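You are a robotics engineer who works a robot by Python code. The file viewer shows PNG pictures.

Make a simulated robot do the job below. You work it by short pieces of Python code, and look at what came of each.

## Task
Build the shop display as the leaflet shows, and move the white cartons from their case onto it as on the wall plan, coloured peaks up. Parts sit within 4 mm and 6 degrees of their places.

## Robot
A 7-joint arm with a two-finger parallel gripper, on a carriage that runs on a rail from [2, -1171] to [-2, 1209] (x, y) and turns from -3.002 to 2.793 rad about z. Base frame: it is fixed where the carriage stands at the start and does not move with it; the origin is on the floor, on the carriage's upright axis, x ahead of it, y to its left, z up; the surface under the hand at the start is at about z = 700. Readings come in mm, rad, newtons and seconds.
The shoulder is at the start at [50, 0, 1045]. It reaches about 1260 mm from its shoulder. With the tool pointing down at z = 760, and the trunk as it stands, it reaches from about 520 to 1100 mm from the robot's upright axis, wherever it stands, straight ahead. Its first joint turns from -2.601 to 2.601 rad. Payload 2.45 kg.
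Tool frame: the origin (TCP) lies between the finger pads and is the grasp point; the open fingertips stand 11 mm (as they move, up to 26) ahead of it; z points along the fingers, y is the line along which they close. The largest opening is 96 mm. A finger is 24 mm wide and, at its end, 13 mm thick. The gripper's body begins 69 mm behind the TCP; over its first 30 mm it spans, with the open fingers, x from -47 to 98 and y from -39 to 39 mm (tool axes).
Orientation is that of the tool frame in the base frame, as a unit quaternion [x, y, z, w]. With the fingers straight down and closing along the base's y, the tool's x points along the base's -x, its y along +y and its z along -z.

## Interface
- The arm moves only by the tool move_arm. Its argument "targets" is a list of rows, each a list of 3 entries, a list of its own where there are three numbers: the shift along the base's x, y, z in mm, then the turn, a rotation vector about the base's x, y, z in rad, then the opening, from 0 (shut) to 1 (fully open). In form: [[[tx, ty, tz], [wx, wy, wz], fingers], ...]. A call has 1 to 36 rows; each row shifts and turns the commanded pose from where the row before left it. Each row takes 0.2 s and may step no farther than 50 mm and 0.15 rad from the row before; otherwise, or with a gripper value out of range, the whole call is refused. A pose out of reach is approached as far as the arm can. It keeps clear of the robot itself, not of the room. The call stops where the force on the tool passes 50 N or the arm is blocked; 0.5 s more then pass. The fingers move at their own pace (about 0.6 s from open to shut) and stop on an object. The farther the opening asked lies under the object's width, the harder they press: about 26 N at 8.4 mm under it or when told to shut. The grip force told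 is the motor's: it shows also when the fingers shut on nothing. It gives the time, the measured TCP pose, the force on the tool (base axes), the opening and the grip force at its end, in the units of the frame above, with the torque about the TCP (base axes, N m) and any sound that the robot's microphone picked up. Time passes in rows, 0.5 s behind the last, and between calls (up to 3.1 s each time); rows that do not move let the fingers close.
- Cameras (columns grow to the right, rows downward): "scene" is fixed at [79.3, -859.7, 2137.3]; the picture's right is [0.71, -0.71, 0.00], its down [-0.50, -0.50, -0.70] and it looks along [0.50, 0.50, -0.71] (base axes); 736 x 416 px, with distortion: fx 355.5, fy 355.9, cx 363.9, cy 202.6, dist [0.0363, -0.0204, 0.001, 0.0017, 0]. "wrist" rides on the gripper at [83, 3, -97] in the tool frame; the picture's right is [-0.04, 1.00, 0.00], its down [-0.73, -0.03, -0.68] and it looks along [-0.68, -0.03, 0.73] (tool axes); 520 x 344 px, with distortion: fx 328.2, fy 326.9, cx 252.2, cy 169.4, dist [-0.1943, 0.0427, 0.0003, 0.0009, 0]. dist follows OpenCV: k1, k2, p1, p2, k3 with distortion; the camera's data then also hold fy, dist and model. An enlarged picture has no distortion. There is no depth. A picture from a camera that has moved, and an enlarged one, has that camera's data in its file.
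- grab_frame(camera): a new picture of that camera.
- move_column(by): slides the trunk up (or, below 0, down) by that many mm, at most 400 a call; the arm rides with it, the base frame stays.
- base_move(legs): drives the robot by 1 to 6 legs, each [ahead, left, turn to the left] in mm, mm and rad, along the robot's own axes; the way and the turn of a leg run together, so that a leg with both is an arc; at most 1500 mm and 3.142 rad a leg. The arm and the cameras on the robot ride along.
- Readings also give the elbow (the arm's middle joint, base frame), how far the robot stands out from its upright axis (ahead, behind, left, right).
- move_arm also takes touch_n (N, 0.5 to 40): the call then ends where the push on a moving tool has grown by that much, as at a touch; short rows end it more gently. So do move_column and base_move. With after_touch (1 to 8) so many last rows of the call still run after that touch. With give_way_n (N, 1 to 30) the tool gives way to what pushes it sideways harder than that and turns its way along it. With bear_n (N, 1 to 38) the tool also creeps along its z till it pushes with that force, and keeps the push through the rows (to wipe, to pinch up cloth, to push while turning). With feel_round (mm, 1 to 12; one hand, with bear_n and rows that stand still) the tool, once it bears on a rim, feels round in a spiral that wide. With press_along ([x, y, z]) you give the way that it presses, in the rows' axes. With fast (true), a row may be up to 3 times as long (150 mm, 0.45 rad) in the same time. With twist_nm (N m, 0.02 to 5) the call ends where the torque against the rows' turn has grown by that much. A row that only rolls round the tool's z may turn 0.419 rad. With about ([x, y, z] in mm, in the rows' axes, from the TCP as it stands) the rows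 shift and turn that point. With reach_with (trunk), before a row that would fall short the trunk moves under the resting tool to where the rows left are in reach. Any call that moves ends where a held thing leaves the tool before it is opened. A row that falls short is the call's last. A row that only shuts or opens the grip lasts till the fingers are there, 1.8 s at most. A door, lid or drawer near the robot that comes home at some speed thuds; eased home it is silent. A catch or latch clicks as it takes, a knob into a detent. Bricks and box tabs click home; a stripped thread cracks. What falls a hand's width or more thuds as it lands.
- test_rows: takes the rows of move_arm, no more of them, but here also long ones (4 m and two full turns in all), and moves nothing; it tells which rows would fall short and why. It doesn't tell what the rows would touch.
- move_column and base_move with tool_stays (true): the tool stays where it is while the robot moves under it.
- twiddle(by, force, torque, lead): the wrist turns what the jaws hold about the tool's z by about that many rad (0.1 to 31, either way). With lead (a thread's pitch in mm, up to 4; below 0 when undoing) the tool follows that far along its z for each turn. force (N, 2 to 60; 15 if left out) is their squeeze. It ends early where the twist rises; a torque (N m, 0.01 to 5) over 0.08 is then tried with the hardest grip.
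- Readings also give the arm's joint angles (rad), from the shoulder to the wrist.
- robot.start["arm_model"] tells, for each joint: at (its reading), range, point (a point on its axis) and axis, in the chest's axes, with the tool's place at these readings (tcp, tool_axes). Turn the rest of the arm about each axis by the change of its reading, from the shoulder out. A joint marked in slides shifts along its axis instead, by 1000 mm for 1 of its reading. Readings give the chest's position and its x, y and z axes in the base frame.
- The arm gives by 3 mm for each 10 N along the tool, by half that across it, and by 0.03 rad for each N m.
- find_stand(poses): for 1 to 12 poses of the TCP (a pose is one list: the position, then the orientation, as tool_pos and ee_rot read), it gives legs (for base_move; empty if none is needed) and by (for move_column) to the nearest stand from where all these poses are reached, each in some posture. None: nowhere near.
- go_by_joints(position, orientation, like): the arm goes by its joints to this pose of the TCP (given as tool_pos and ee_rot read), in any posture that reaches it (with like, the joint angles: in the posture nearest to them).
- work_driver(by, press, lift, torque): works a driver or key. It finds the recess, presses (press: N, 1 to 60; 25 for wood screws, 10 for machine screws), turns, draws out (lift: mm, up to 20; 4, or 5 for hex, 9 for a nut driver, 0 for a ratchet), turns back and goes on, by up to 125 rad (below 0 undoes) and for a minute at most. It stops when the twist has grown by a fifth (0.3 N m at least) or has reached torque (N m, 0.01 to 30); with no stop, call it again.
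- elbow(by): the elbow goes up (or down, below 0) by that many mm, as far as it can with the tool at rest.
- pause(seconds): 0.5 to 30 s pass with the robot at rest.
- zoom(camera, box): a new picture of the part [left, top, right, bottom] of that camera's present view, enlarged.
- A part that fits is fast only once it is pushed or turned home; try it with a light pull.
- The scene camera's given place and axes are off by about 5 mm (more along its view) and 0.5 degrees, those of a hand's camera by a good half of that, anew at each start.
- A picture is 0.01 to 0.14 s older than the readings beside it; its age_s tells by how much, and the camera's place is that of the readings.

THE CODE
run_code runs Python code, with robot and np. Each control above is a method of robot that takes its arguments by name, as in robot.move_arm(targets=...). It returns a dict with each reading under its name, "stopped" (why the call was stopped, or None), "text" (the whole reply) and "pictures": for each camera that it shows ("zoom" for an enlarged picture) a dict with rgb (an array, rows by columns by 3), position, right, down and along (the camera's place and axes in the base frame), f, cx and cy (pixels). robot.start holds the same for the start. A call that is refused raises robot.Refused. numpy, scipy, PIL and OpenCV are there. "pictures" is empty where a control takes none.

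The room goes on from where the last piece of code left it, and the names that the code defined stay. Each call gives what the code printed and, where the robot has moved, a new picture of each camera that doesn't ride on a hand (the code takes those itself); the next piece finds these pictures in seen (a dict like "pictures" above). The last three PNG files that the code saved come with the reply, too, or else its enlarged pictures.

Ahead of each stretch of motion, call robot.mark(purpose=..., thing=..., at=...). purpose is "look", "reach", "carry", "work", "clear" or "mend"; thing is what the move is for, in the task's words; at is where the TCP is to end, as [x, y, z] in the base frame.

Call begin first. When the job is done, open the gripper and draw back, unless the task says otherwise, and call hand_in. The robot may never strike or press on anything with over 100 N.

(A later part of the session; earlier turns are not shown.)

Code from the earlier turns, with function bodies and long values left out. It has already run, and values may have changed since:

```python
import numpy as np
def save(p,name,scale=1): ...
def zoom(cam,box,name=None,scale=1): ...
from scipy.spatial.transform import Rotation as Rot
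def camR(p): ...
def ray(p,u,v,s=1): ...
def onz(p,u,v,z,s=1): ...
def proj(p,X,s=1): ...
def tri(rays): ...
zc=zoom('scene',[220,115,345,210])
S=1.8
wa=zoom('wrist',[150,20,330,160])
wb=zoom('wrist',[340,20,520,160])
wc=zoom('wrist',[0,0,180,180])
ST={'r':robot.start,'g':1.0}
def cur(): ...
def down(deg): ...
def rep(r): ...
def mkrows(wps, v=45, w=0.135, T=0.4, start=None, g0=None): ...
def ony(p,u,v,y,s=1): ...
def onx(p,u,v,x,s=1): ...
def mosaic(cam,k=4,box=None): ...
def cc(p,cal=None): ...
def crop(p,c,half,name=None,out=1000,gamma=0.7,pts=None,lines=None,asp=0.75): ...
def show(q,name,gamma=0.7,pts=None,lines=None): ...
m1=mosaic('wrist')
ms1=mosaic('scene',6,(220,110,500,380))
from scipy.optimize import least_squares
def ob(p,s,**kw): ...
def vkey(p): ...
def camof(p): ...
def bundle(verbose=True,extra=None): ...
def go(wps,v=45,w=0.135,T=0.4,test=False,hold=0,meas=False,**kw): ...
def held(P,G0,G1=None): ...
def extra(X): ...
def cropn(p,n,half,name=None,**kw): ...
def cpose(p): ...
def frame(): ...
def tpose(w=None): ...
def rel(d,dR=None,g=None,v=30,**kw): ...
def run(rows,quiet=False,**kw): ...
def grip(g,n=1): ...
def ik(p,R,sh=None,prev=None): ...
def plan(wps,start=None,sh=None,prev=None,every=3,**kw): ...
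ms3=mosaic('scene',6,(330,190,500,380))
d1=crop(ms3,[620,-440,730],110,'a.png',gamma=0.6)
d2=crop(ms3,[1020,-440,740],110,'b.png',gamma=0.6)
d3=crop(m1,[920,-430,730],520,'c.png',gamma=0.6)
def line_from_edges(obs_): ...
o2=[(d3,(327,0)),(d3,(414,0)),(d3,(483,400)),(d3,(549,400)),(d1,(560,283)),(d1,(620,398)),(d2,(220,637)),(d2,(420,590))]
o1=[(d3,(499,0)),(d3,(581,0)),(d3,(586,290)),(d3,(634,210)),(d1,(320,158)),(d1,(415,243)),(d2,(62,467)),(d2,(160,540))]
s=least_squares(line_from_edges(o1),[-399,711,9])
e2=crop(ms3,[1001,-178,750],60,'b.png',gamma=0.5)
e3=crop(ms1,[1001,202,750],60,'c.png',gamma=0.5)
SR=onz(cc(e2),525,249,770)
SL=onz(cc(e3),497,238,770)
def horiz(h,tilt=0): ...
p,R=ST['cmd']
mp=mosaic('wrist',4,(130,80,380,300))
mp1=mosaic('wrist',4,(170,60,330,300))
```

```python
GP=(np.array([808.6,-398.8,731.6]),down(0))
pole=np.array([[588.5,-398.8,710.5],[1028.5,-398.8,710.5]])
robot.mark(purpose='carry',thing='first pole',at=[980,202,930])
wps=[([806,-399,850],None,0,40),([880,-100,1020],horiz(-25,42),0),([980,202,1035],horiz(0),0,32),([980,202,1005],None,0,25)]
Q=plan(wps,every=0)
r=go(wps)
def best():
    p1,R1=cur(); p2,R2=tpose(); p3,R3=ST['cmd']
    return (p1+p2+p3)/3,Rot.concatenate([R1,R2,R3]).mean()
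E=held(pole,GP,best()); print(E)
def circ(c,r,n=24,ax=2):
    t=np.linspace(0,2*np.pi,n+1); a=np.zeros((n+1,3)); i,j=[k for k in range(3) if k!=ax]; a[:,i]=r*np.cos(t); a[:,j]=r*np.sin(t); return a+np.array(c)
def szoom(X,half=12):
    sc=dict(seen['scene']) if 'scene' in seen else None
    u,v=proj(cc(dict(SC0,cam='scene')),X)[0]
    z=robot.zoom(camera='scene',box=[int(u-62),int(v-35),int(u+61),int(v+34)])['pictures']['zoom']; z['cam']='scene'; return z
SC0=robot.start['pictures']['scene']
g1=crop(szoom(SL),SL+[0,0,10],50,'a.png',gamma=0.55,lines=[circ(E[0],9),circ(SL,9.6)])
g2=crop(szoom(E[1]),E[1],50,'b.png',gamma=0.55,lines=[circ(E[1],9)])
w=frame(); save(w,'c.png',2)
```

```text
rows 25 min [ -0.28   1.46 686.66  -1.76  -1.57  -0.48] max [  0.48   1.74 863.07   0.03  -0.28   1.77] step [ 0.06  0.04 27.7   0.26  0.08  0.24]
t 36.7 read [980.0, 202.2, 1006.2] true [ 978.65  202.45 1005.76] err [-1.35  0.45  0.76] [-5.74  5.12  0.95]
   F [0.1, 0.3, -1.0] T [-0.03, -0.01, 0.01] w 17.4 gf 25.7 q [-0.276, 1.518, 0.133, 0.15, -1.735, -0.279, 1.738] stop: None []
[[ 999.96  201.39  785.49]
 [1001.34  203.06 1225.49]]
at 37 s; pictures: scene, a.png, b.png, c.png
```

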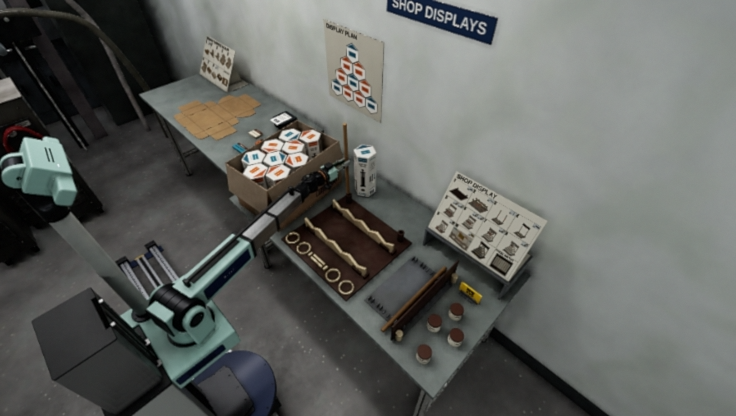

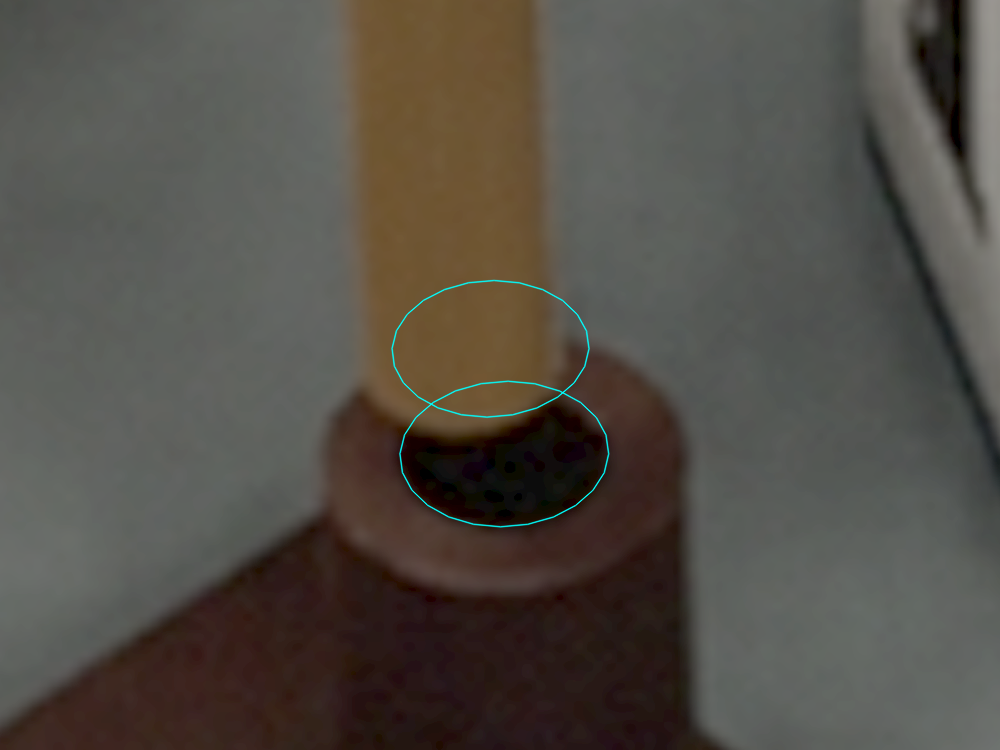

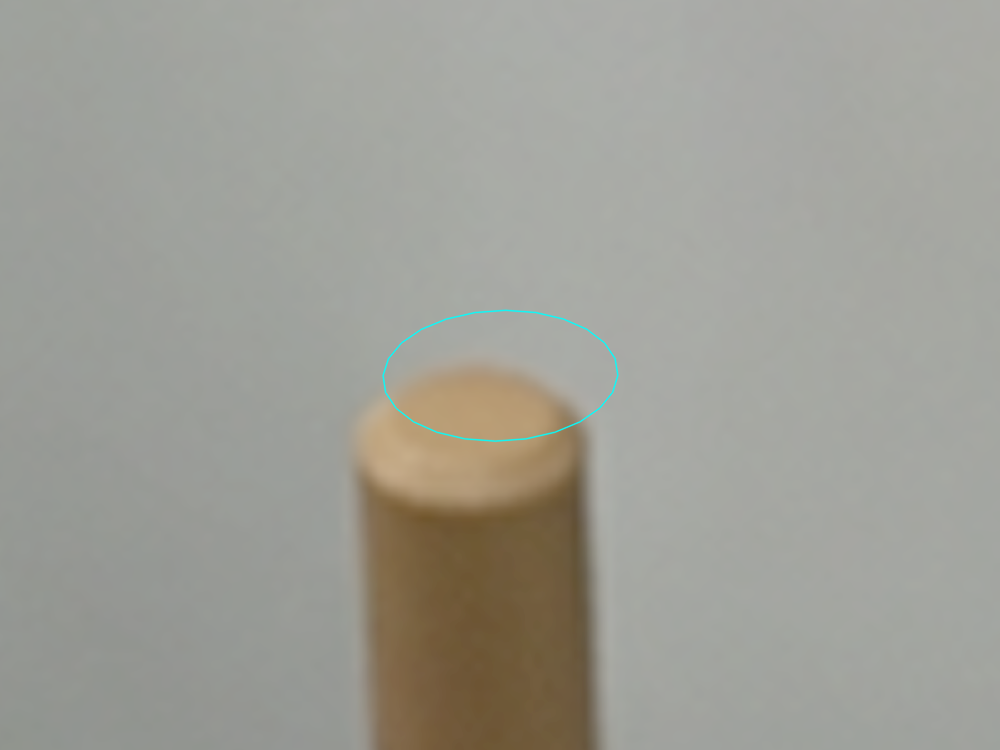

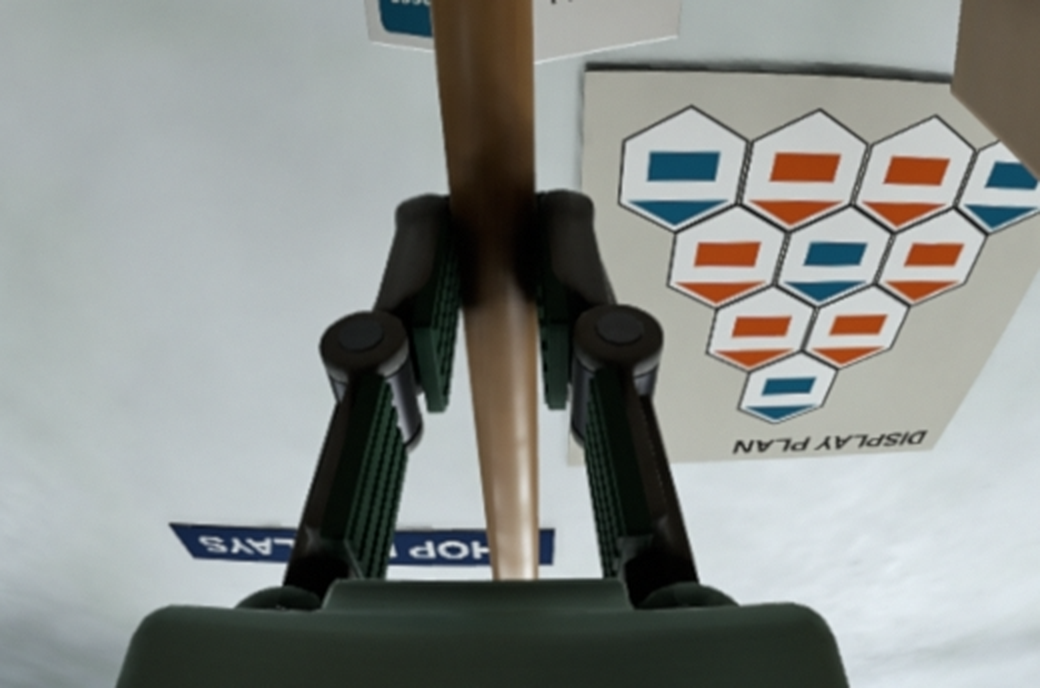

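```python
tip=onz(cc(g1),462,388,784); top=onz(cc(g2),470,410,1224); print(tip,top,SL)
d=SL-tip; d[2]=0; print(d)
p,R=ST['cmd']
robot.mark(purpose='work',thing='first pole into the left socket',at=list(map(float,p+d+[0,0,-75])))
r=go([(p+d+[0,0,-8],R,0,6),(p+d+[0,0,-82],R,0,5)],T=0.01,touch_n=6)
E=held(pole,GP,best()); print(E)
g1=crop(szoom(SL),SL+[0,0,10],50,'a.png',gamma=0.55,lines=[circ(SL,9.6)])
```

```text
[995.59 200.52 784.  ] [ 997.96  202.87 1224.  ] [1001.94  202.46  770.  ]
[6.35 1.94 0.  ]
t 40.7 read [985.8, 203.9, 933.3] true [984.39 204.06 932.57] err [-1.96  0.12  0.  ] [-9.36 -0.44 -0.89]
   F [-0.3, -0.5, 1.2] T [-0.04, -0.05, 0.0] w 17.4 gf 25.9 q [-0.278, 1.422, 0.14, 0.157, -2.044, -0.316, 2.056] stop: stopped in row 17: the force on the tool changed by as much as was asked; the commanded pose now lies on the row's line, as far along as the tool got []
[[1006.64  202.54  712.72]
 [1006.58  205.36 1152.71]]
at 41 s; pictures: scene, a.png
```

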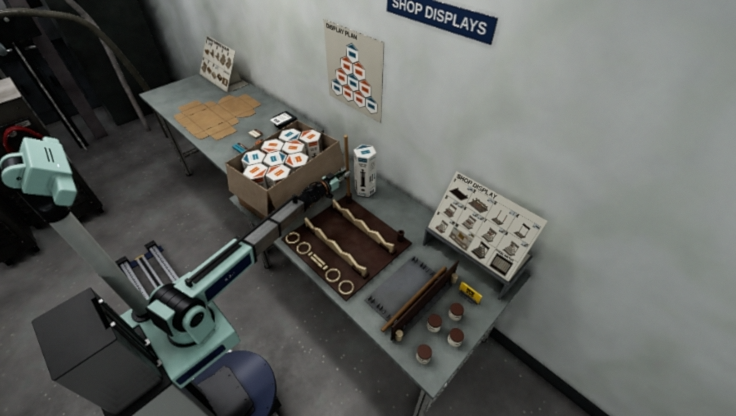

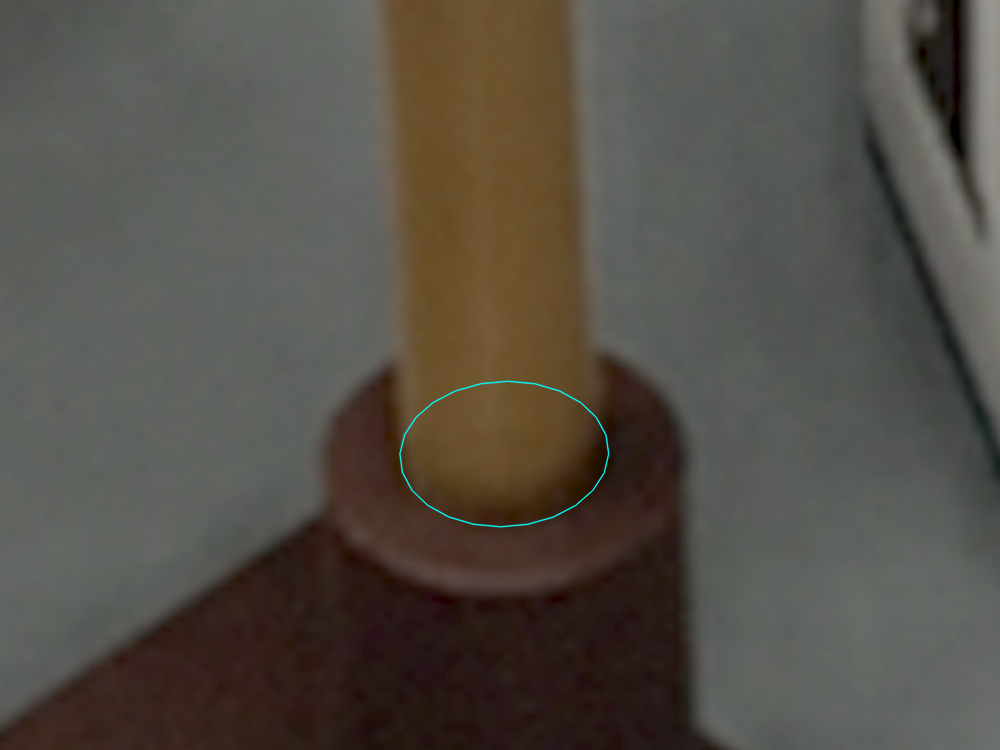

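```python
robot.mark(purpose='clear',thing='first pole',at=[930,204,945])
r=grip(0.40)
p,R=ST['cmd']
robot.mark(purpose='reach',thing='second pole',at=[808,-438.5,732.5])
wps=[(p+[-50,0,5],None,0.40,35),([870,-100,930],horiz(-25,45),0.35),([808,-438.5,860],down(0),0.30),([808,-438.5,770],None,0.30,35)]
Q=plan(wps,every=0)
r=go(wps)
mp=mosaic('wrist',4,(60,80,380,300))
f1=crop(mp,[870,-445,714],500,'a.png',lines=[[[760,y,713],[1028,y,713]] for y in(-429.8,-447.2)]+[[[760,-487,820],[1028.6,-487,820]]])
```

```text
t 41.6 read [985.8, 205.6, 933.4] true [984.24 205.28 933.04] err [-2.11  1.34  0.47] [-0.78 -1.22 -0.01]
   F [0.6, 0.1, -0.2] T [0.03, 0.01, -0.02] w 38.3 gf 0.0 q [-0.278, 1.422, 0.14, 0.157, -2.049, -0.318, 2.07] stop: None []
rows 21 min [ -0.29   1.42 663.44  -2.05  -1.58  -0.52] max [  0.52   1.64 877.8    0.03  -0.31   2.07] step [ 0.07  0.04 31.92  0.43  0.12  0.4 ]
t 46.2 read [808.2, -437.4, 772.4] true [ 808.16 -436.23  771.79] err [0.16 2.27 1.79] [-0.36 -3.67  0.58]
   F [0.1, 0.4, -0.9] T [0.03, 0.02, 0.01] w 29.8 gf 0.1 q [0.522, 1.506, 0.201, 0.215, 0.0, -1.503, -0.524] stop: None []
at 46 s; pictures: scene, a.png
```

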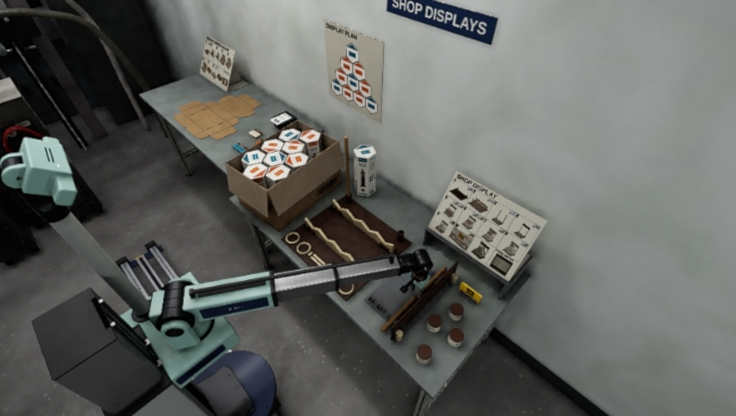

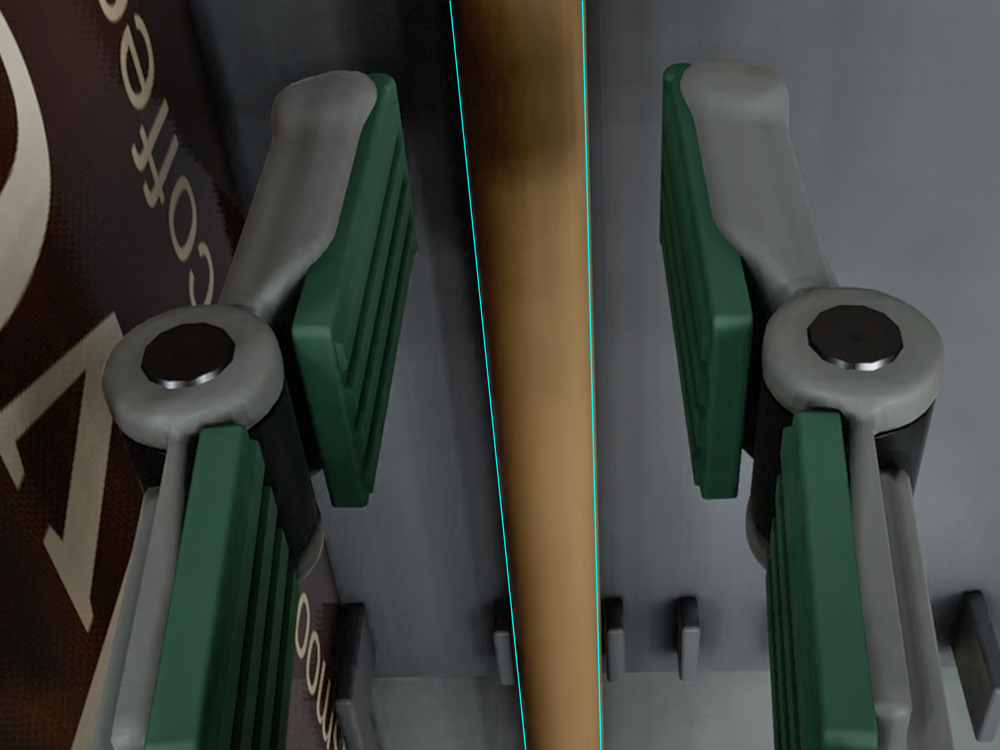

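```python
r=go([([808,-438.5,731],None,0.30,25)],T=0.2)
r=grip(0)
GP=best(); print(GP[0])
pole=np.array([[586.8,GP[0][1],714],[1026.8,GP[0][1],714]])
h=np.radians(-30); T0=SR-17.5*np.array([np.cos(h),np.sin(h),0])
robot.mark(purpose='carry',thing='second pole',at=[float(T0[0]),float(T0[1]),932])
wps=[([804,-436,860],None,0,40),([860,-300,1010],horiz(-38,48),0),([T0[0],T0[1],1035],horiz(-30),0,32),([T0[0],T0[1],1003],None,0,25)]
Q=plan(wps,every=0)
r=go(wps)
E=held(pole,GP,best()); print(E)
g1=crop(szoom(SR),SR+[0,0,10],50,'a.png',gamma=0.55,lines=[circ(E[0],6.8),circ(E[0]+[0,0,2],8.7),circ(SR,9.6)])
g2=crop(szoom(E[1]),E[1],50,'b.png',gamma=0.55,lines=[circ(E[1],6.8),circ(E[1]-[0,0,2],8.7)])
```

```text
t 47.3 read [807.2, -438.3, 732.9] true [ 808.16 -437.23  732.18] err [0.16 1.27 1.18] [ 1.1  -3.19  1.76]
   F [-0.3, -0.1, 0.1] T [0.01, 0.01, 0.04] w 29.8 gf 0.0 q [0.524, 1.461, 0.202, 0.216, 0.0, -1.457, -0.524] stop: None []
t 48.1 read [807.2, -438.5, 732.8] true [ 808.03 -437.54  732.24] err [0.03 0.96 1.24] [ 0.34 -3.53  1.75]
   F [-0.5, -0.5, 0.2] T [-0.02, 0.0, 0.03] w 17.6 gf 25.6 q [0.524, 1.461, 0.202, 0.216, 0.0, -1.457, -0.524] stop: None []
[ 807.74 -438.18  732.01]
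rows 21 min [  0.08   1.46 722.35  -1.69  -1.58  -0.52] max [  0.52   1.74 881.25   0.01  -0.44   1.7 ] step [ 0.04  0.04 21.22  0.32  0.13  0.29]
t 52.8 read [985.8, -169.4, 1003.1] true [ 985.29 -169.55 1002.68] err [-1.    0.74 -0.32] [-2.09  4.03  2.27]
   F [0.1, -0.7, -1.2] T [0.0, -0.02, -0.01] w 17.6 gf 26.1 q [0.084, 1.517, 0.14, 0.152, -1.682, -0.442, 1.691] stop: None []
[[1000.32 -178.56  781.9 ]
 [1002.5  -178.88 1221.9 ]]
at 53 s; pictures: scene, a.png, b.png
```

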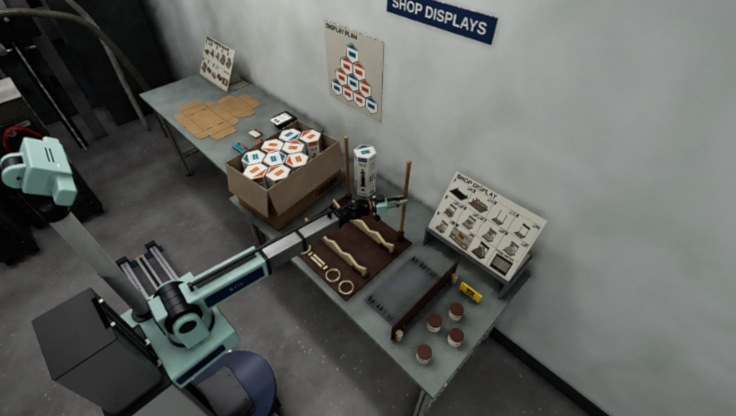

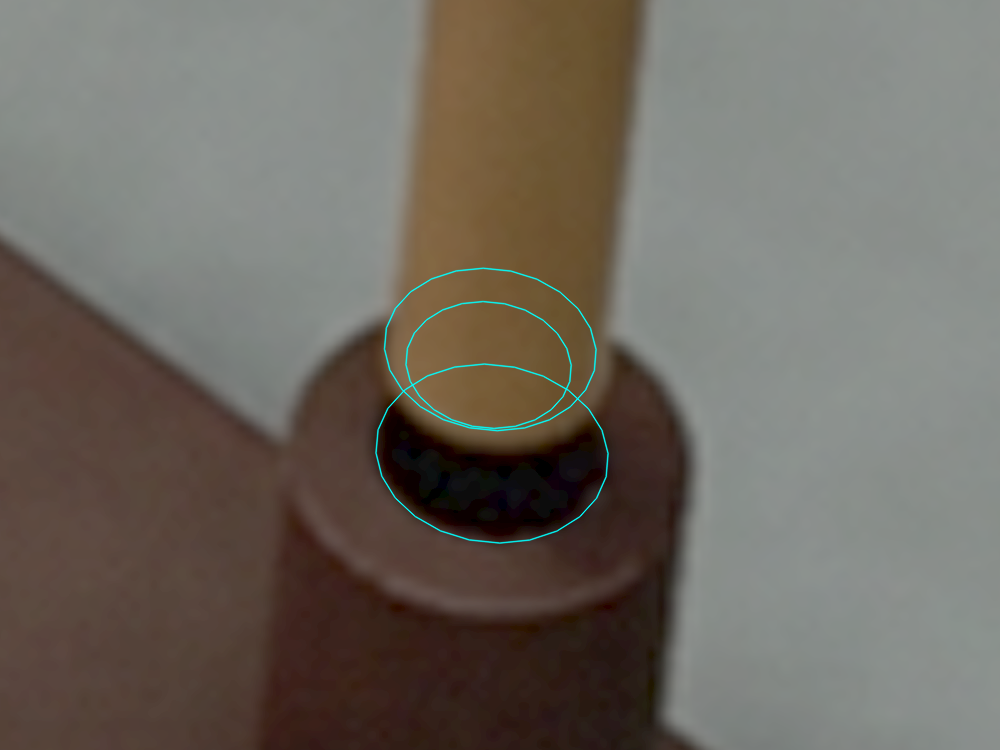

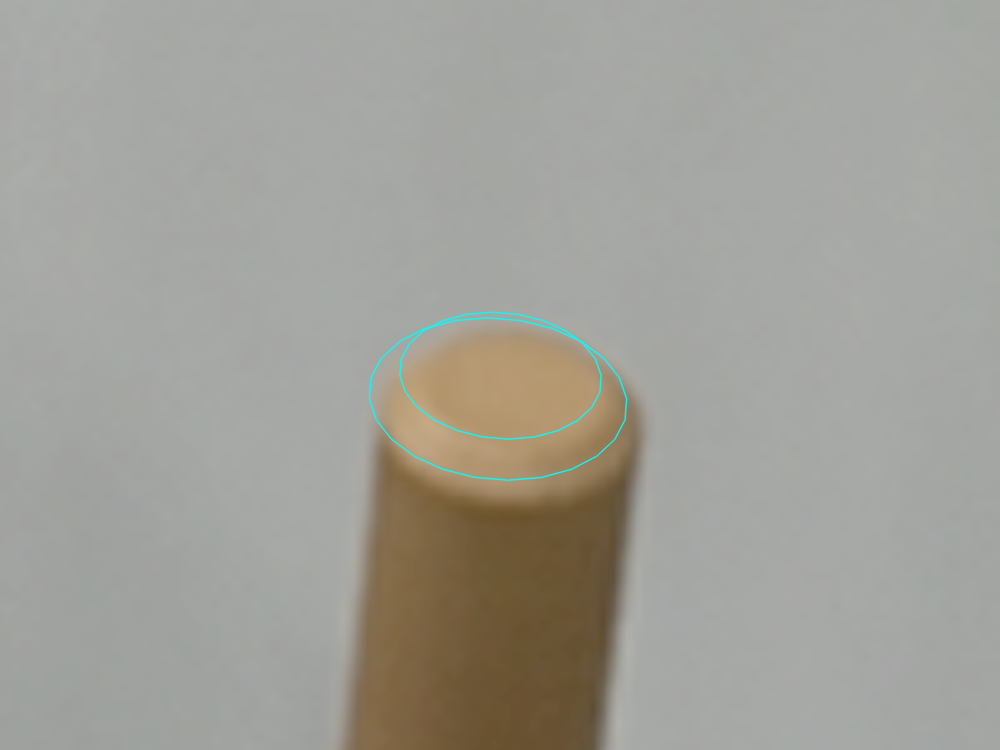

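```python
tip=onz(cc(g1),499,388,780.5); print(tip,SR)
d=SR-tip; d[2]=0; print(d)
p,R=ST['cmd']
robot.mark(purpose='work',thing='second pole into the right socket',at=list(map(float,p+d+[0,0,-71])))
r=go([(p+d+[0,0,-6],R,0,6),(p+d+[0,0,-80],R,0,5)],T=0.01,touch_n=6)
E=held(pole,GP,best()); print(E)
g1=crop(szoom(SR),SR+[0,0,10],50,'a.png',gamma=0.55,lines=[circ(SR,9.6)])
```

```text
[1000.   -180.16  780.5 ] [1001.45 -179.05  770.  ]
[1.45 1.11 0.  ]
t 56.7 read [987.3, -169.0, 932.3] true [ 986.33 -168.04  931.69] err [-1.41  1.15  0.  ] [-5.27  2.56  2.36]
   F [0.7, -0.8, 0.6] T [-0.1, -0.08, -0.05] w 17.6 gf 25.7 q [0.08, 1.422, 0.145, 0.157, -1.876, -0.466, 1.902] stop: stopped in row 16: the force on the tool changed by as much as was asked; the commanded pose now lies on the row's line, as far along as the tool got []
[[1001.87 -178.15  710.91]
 [1003.6  -177.29 1150.9 ]]
at 57 s; pictures: scene, a.png
```

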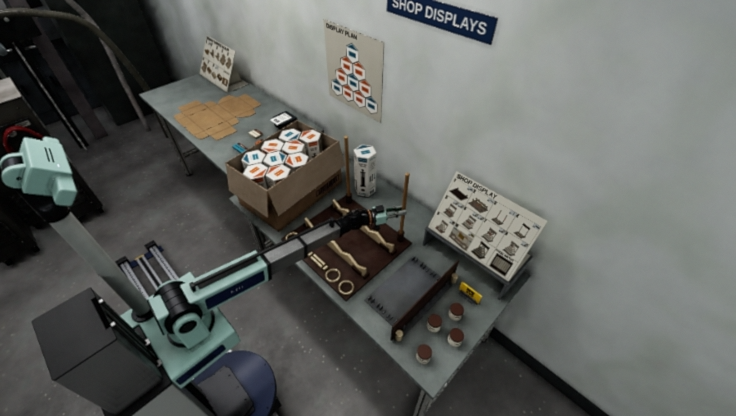

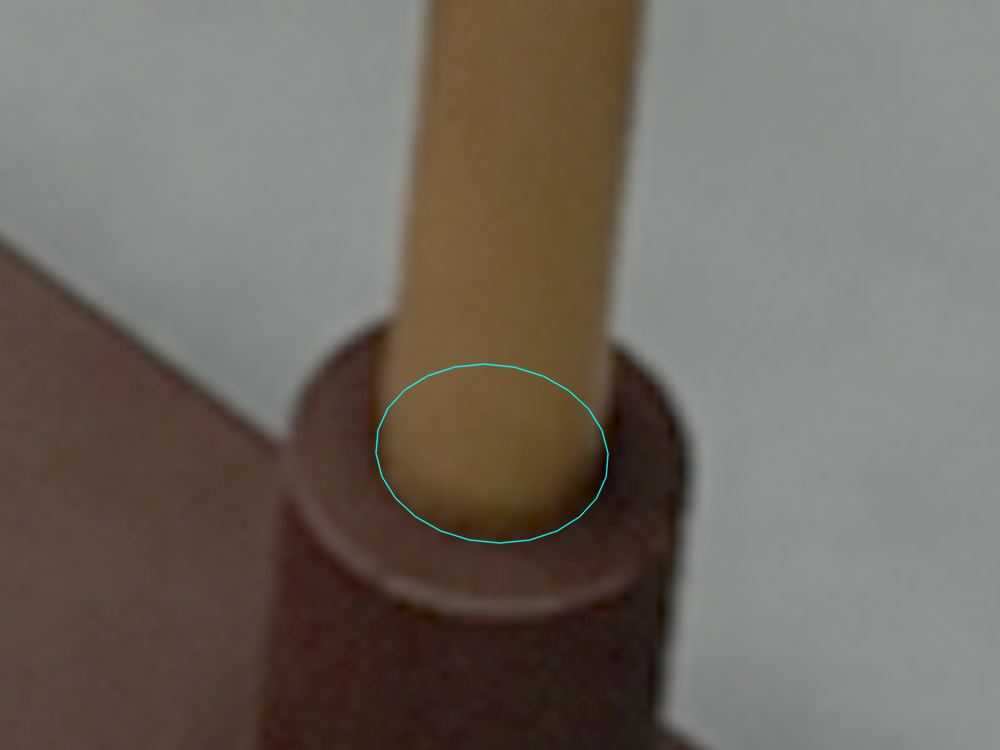

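```python
robot.mark(purpose='clear',thing='second pole',at=[940,-143,940])
r=grip(0.40)
p,R=ST['cmd']
robot.mark(purpose='reach',thing='header board',at=[807,-489.5,812])
wps=[(p-55*R.as_matrix()[:,2]+[0,0,5],None,0.40,35),([850,-300,940],horiz(-35,48),0.35),([807,-489.5,910],down(0),0.30),([807,-489.5,880],None,0.30,35)]
Q=plan(wps,every=0)
r=go(wps)
mh=mosaic('wrist',4,(130,40,380,300))
h1=crop(mh,[930,-495,780],480,'a.png',gamma=0.55)
ms4=mosaic('scene',6,(330,120,500,350))
h2=crop(ms4,[617,-505,740],70,'b.png',gamma=0.6)
h3=crop(ms4,[997,-505,740],70,'c.png',gamma=0.6)
```

```text
t 57.6 read [987.3, -169.0, 932.3] true [ 986.38 -167.99  931.71] err [-1.36  1.2   0.02] [-5.27  2.62  2.53]
   F [0.7, -0.3, -0.3] T [0.0, 0.01, -0.02] w 38.5 gf 0.0 q [0.08, 1.422, 0.145, 0.157, -1.876, -0.466, 1.904] stop: None []
rows 18 min [  0.06   1.42 688.35  -1.87  -1.64  -0.57] max [  0.57   1.67 903.53   0.03  -0.45   1.91] step [ 0.05  0.04 30.23  0.37  0.13  0.35]
t 62.0 read [806.6, -489.5, 881.4] true [ 807.2  -490.3   880.41] err [ 0.2  -0.8   0.41] [1.52 1.36 0.82]
   F [-0.3, -1.0, -0.4] T [-0.01, 0.02, -0.01] w 28.3 gf 0.2 q [0.574, 1.63, 0.216, 0.227, 0.0, -1.632, -0.574] stop: None []
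at 62 s; pictures: scene, a.png, b.png, c.png
```

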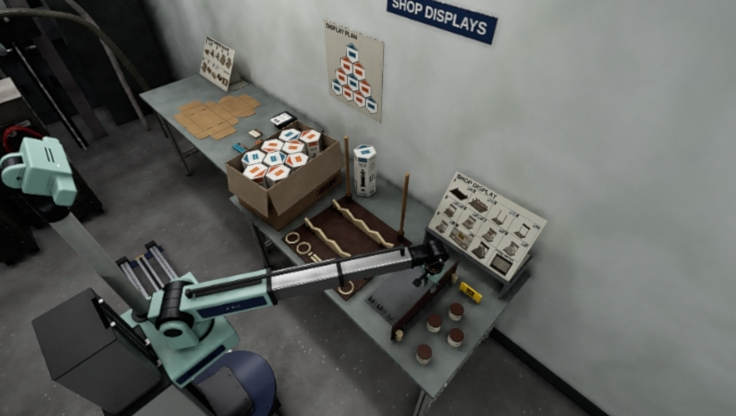

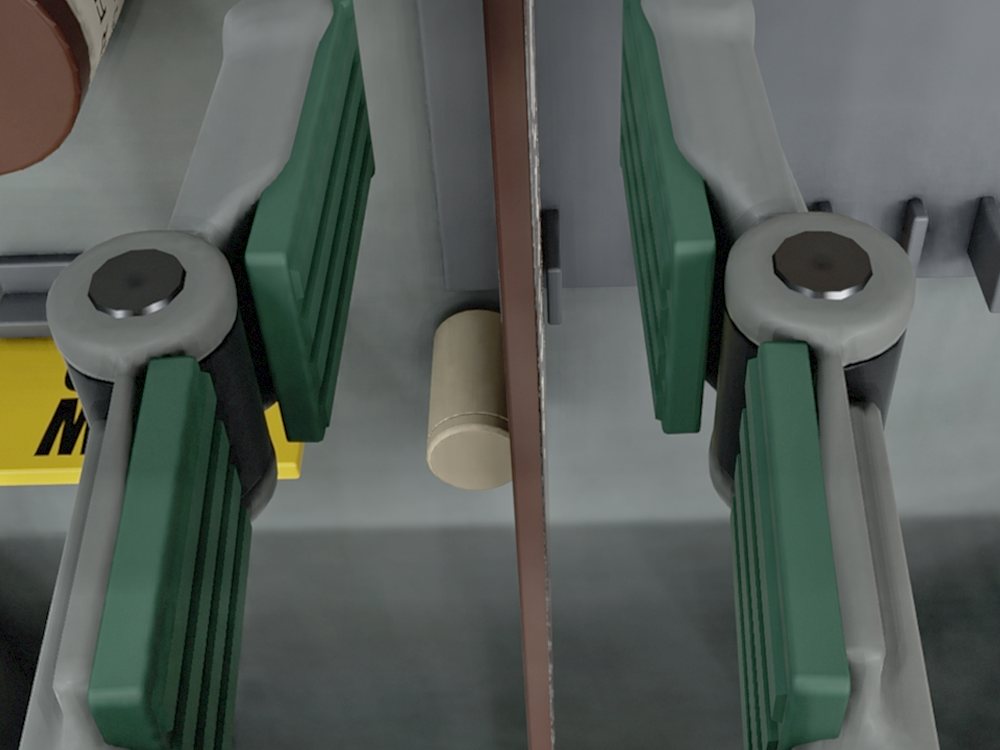

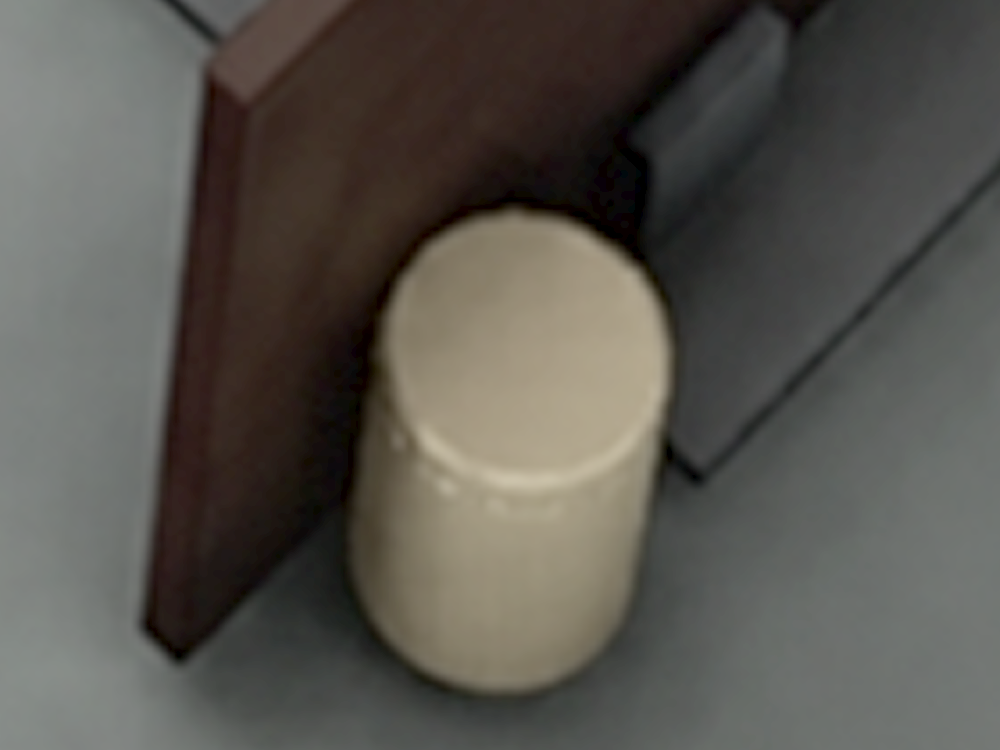

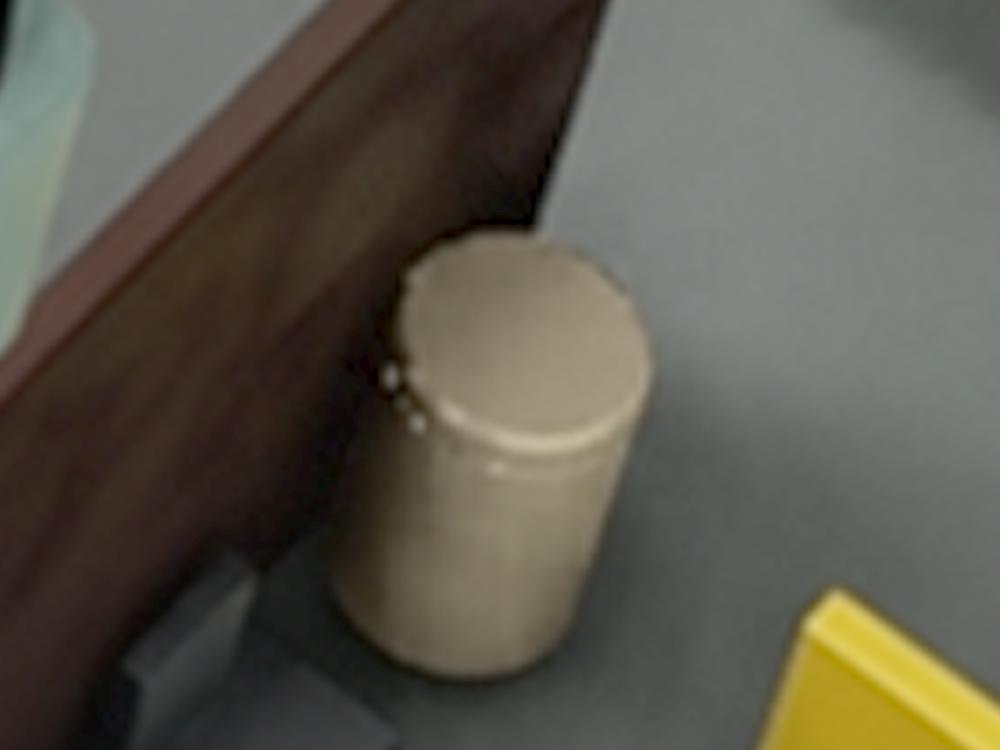

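```python
X,e=tri([ray(cc(h1),475,456),ray(cc(h3),525,340)]); print(X,e)
for z in (754,757,760): print(z,onz(cc(h1),475,456,z),onz(cc(h3),525,340,z),onz(cc(h2),527,347,z))
for z in (702,704,706): print('bot',z,onz(cc(h2),141,628,z),onz(cc(h2),181,664,z),'sleeve',onz(cc(h2),492,560,z),onz(cc(h3),457,572,z))
for z in (820,822,824): print('top',z,onz(cc(h2),207,68,z),onz(cc(h2),247,107,z),onz(cc(h1),483,0,z),onz(cc(h1),524,0,z),onz(cc(h1),528,748,z),onz(cc(h1),551,748,z))
print('dia',np.linalg.norm(onz(cc(h2),383,335,757)-onz(cc(h2),672,360,757)))
i1=crop(ms4,[SL[0],SL[1],1151],30,'a.png',gamma=0.7,lines=[circ([SL[0],SL[1],1151],6.8),circ([SL[0],SL[1],1149],8.7)])
i2=crop(ms4,[SR[0],SR[1],1151],30,'b.png',gamma=0.7,lines=[circ([SR[0],SR[1],1151],6.8),circ([SR[0],SR[1],1149],8.7)])
```

```text
[1000.52 -505.09  742.88] [0.026080044304378946, 0.02608004430432715]
754 [ 987.28 -504.12  754.  ] [ 993.18 -507.9   754.  ] [ 615.39 -508.55  754.  ]
757 [ 983.72 -503.86  757.  ] [ 991.19 -508.67  757.  ] [ 614.22 -509.32  757.  ]
760 [ 980.16 -503.6   760.  ] [ 989.2  -509.44  760.  ] [ 613.05 -510.08  760.  ]
bot 702 [ 588.87 -487.76  702.  ] [ 589.   -492.78  702.  ] sleeve [ 617.48 -506.83  702.  ] [ 998.33 -506.54  702.  ]
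bot 704 [ 588.16 -488.28  704.  ] [ 588.29 -493.29  704.  ] sleeve [ 616.73 -507.32  704.  ] [ 997.05 -507.03  704.  ]
bot 706 [ 587.45 -488.8   706.  ] [ 587.57 -493.8   706.  ] sleeve [ 615.98 -507.82  706.  ] [ 995.77 -507.52  706.  ]
top 820 [ 588.79 -488.17  820.  ] [ 588.63 -493.13  820.  ] [ 815.24 -491.93  820.  ] [ 815.45 -486.47  820.  ] [1014.57 -491.9   820.  ] [1014.76 -486.52  820.  ]
top 822 [ 588.02 -488.73  822.  ] [ 587.85 -493.69  822.  ] [ 814.05 -491.84  822.  ] [ 814.26 -486.44  822.  ] [1010.85 -491.8   822.  ] [1011.04 -486.49  822.  ]
top 824 [ 587.24 -489.3   824.  ] [ 587.08 -494.25  824.  ] [ 812.87 -491.74  824.  ] [ 813.07 -486.42  824.  ] [1007.13 -491.71  824.  ] [1007.32 -486.47  824.  ]
dia 26.66147601163694
at 62 s; pictures: a.png, b.png
```

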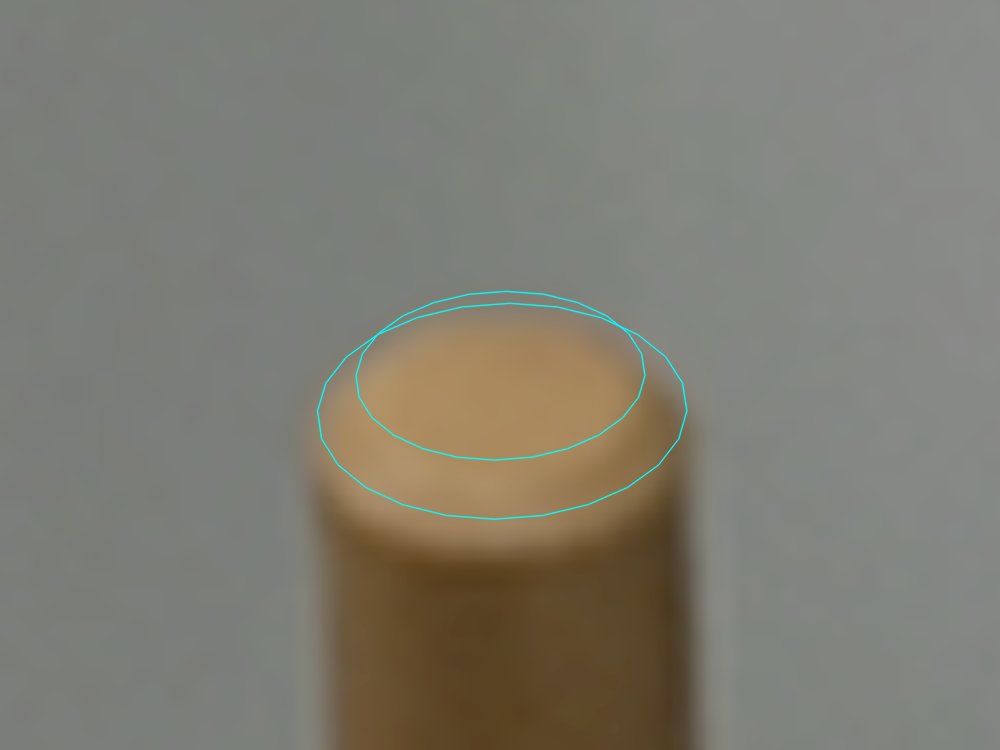

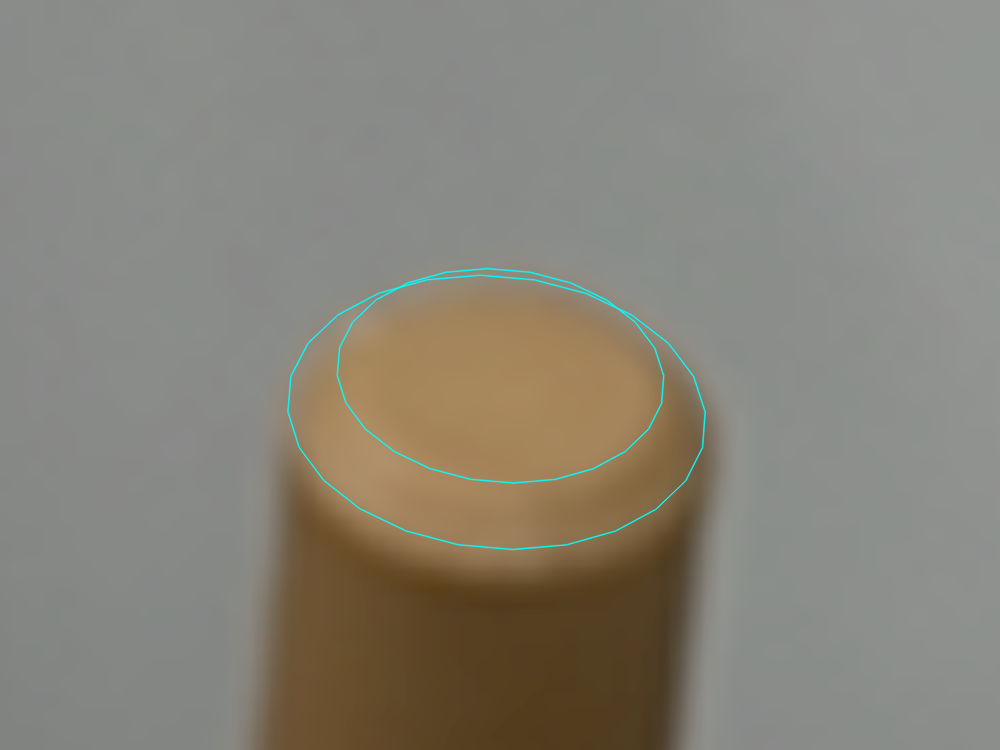

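```python
r=go([([807.5,-489.5,811],None,0.25,35)],T=0.3)
r=grip(0)
GH=best(); print(GH[0])
mh2=mosaic('wrist',4,(190,130,320,300))
h4=crop(mh2,[900,-490,790],350,'a.png',gamma=0.6)
robot.mark(purpose='carry',thing='header board',at=[985.5,12,1219])
def column(by,**kw):
    z0=ST['r']['chest position'][2]
    r=robot.move_column(by=by,**kw); ST['r']=r
    if not kw.get('tool_stays'): ST['cmd']=(ST['cmd'][0]+[0,0,r['chest position'][2]-z0],ST['cmd'][1])
    print(r['tool_pos'],ST['cmd'][0],r['chest position'],r['contact_force'],r['stopped'],r['clock']); return r
r=column(160)
wps=[([790,-440,1160],down(10),0),([810,-250,1290],down(55),0),([985.5,12,1292],down(90),0,40),([985.5,12,1269],None,0,20)]
Q=plan(wps,every=0)
hp=np.array([[x,y,703] for x in np.linspace(587.5,1027.5,45) for y in (-487,-520)])
mind=1e9
for b in ST['path']:
    P=held(hp,GH,(b[:3],Rot.from_quat(b[3:7])))
    for s in (SL,SR):
        d=np.hypot(np.hypot(P[:,0]-s[0],P[:,1]-s[1]),np.maximum(P[:,2]-1150,0)); 
        if P[0,2]<1165: mind=min(mind,d.min())
print(mind)
```

```text
t 63.3 read [805.9, -489.7, 812.6] true [ 808.36 -490.4   812.03] err [ 0.86 -0.9   1.03] [ 1.61  2.57 -0.75]
   F [0.4, -0.1, -0.1] T [-0.02, 0.01, 0.01] w 24.5 gf 0.0 q [0.572, 1.552, 0.216, 0.227, 0.0, -1.553, -0.574] stop: None []
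t 64.1 read [806.0, -489.7, 812.4] true [ 808.46 -490.25  811.83] err [ 0.96 -0.75  0.83] [ 1.98  2.57 -0.64]
   F [0.6, 0.2, 0.2] T [0.03, -0.01, -0.01] w 5.8 gf 25.4 q [0.572, 1.552, 0.216, 0.227, 0.0, -1.553, -0.574] stop: None []
[ 807.32 -489.82  811.74]
[808.0, -490.3, 970.7] [ 807.5 -489.5  972.9] [-0.5, -0.0, 1206.8] [-0.4, -0.5, -1.4] None 66.5
rows 22 min [ -0.01   1.55 854.78   0.    -1.92  -1.56] max [  0.57   1.92 978.12   0.    -1.55  -0.57] step [ 0.04  0.05 19.03  0.    0.05  0.09]
17.117142327613493
at 66 s; pictures: scene, a.png
```

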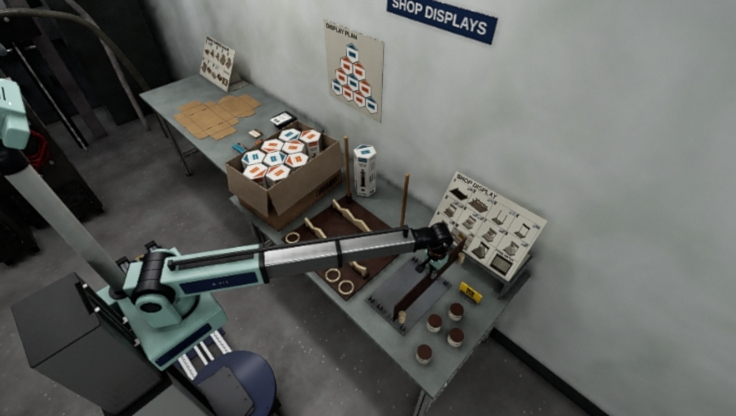

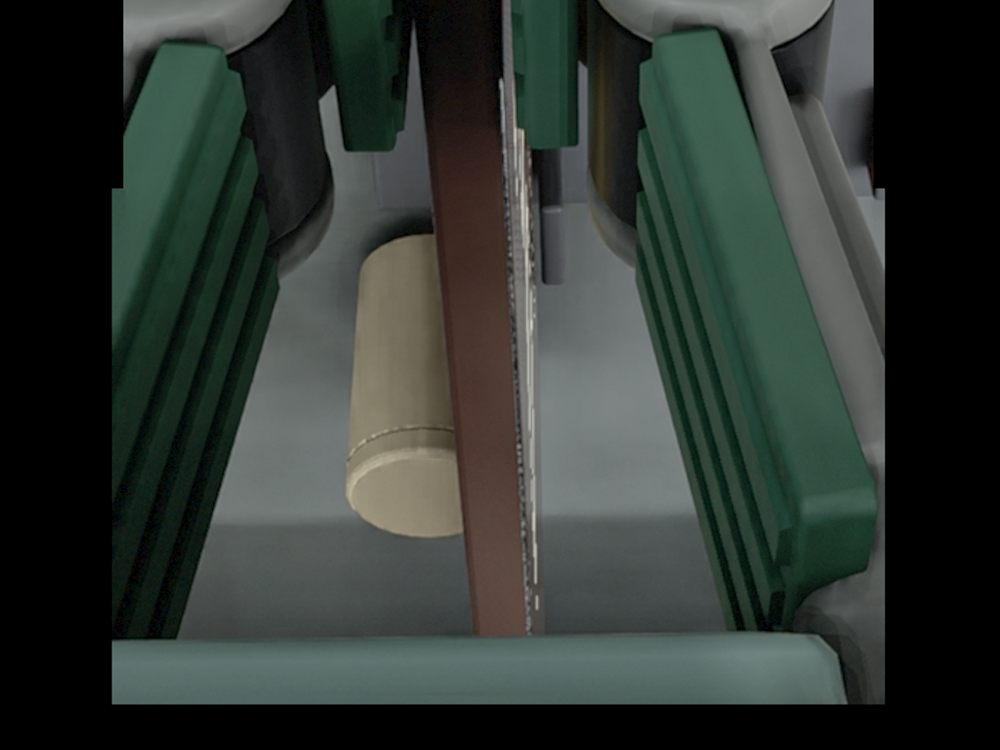

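```python
ST['cmd']=(np.array([807.5,-489.5,971.0]),down(0))
Q=plan(wps,every=0)
ds=[]
for b in ST['path']:
    P=held(hp,GH,(b[:3],Rot.from_quat(b[3:7])))
    ds.append(min(np.hypot(np.hypot(P[:,0]-s[0],P[:,1]-s[1]),np.maximum(P[:,2]-1150,0)).min() for s in (SL,SR)))
print(np.round(ds))
if min(ds[:-4])>22:
    r=go(wps)
    hb=np.array([[617.5,GH[0][1]-16.2,703],[997.5,GH[0][1]-16.2,703],[587.5,GH[0][1]+3,703],[587.5,GH[0][1]+3,821],[1027.5,GH[0][1]+3,703],[1027.5,GH[0][1]+3,821],[587.5,GH[0][1]-3,703],[587.5,GH[0][1]-3,821]])
    E=held(hb,GH,best()); print(E)
    PT=[np.array([s[0],s[1],1150]) for s in (SR,SL)]
    j1=crop(szoom(PT[0]+[0,0,50]),PT[0]+[0,-10,55],110,'a.png',pts=E,lines=[circ(E[0],13.3),circ(PT[0],8.7)],gamma=0.6)
    j2=crop(szoom(PT[1]+[0,0,50]),PT[1]+[0,10,55],110,'b.png',pts=E,lines=[circ(E[1],13.3),circ(PT[1],8.7)],gamma=0.6)
    mh3=mosaic('wrist',4,(190,130,320,300))
    h5=crop(mh3,held([900,-490,790],GH,best()),350,'c.png',gamma=0.6,lines=[circ(PT[1],8.7),circ(PT[1]-[0,0,100],8.7),circ(E[1],13.3)])
```

```text
rows 22 min [ -0.01   1.55 854.72   0.    -1.92  -1.56] max [  0.57   1.92 978.13   0.    -1.55  -0.57] step [ 0.04  0.05 19.09  0.    0.05  0.09]
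[308. 303. 289. 270. 250. 229. 191. 136.  79.  32.  16.  63.  93. 103. 104. 100.  89.  73.  48.  35.  28.  21.  17.]
at 66 s; pictures: none, as the robot has not moved
```

```python
wps=[([785,-460,1200],down(8),0),([790,-330,1300],down(38),0),([985.5,12,1296],down(90),0,42),([985.5,12,1269],None,0,20)]
Q=plan(wps,every=0)
ds=[]
for b in ST['path']:
    P=held(hp,GH,(b[:3],Rot.from_quat(b[3:7])))
    ds.append(min(np.hypot(np.hypot(P[:,0]-s[0],P[:,1]-s[1]),np.maximum(P[:,2]-1150,0)).min() for s in (SL,SR)))
print(np.round(ds))
if min(ds[:-4])>28:
    r=go(wps)
    hb=np.array([[617.5,GH[0][1]-16.2,703],[997.5,GH[0][1]-16.2,703],[587.5,GH[0][1]+3,703],[587.5,GH[0][1]+3,821],[1027.5,GH[0][1]+3,703],[1027.5,GH[0][1]+3,821],[587.5,GH[0][1]-3,703],[587.5,GH[0][1]-3,821]])
    E=held(hb,GH,best()); print(E)
    PT=[np.array([s[0],s[1],1150]) for s in (SR,SL)]
    j1=crop(szoom(PT[0]+[0,0,50]),PT[0]+[0,-10,55],110,'a.png',pts=E,lines=[circ(E[0],13.3),circ(PT[0],8.7)],gamma=0.6)
    j2=crop(szoom(PT[1]+[0,0,50]),PT[1]+[0,10,55],110,'b.png',pts=E,lines=[circ(E[1],13.3),circ(PT[1],8.7)],gamma=0.6)
    mh3=mosaic('wrist',4,(190,130,320,300))
    h5=crop(mh3,held([900,-490,790],GH,best()),350,'c.png',gamma=0.6,lines=[circ(PT[1],8.7),circ(PT[1]-[0,0,100],8.7),circ(E[1],13.3)])
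```

```text
rows 22 min [ -0.01   1.55 869.42   0.    -1.93  -1.56] max [  0.57   1.93 979.83   0.    -1.55  -0.57] step [ 0.05  0.05 17.49  0.    0.05  0.1 ]
[308. 305. 297. 285. 273. 262. 243. 199. 140.  84.  52.  43.  59.  75.  86.  90.  85.  73.  53.  38.  30.  21.  17.]
t 71.4 read [985.6, 13.2, 1270.3] true [ 986.05   13.04 1269.48] err [0.55 1.04 0.48] [ 3.24 -4.29  0.24]
   F [0.3, 0.0, -0.7] T [-0.02, -0.01, 0.0] w 5.8 gf 25.9 q [-0.012, 1.861, 0.253, 0.262, 0.002, -1.857, -1.559] stop: None []
[[1002.48 -176.68 1160.25]
 [1002.36  203.31 1161.6 ]
 [ 983.29 -206.69 1160.06]
 [ 982.74 -207.11 1278.06]
 [ 983.16  233.31 1161.62]
 [ 982.61  232.89 1279.62]
 [ 989.29 -206.69 1160.09]
 [ 988.74 -207.11 1278.08]]
at 71 s; pictures: scene, a.png, b.png, c.png
```

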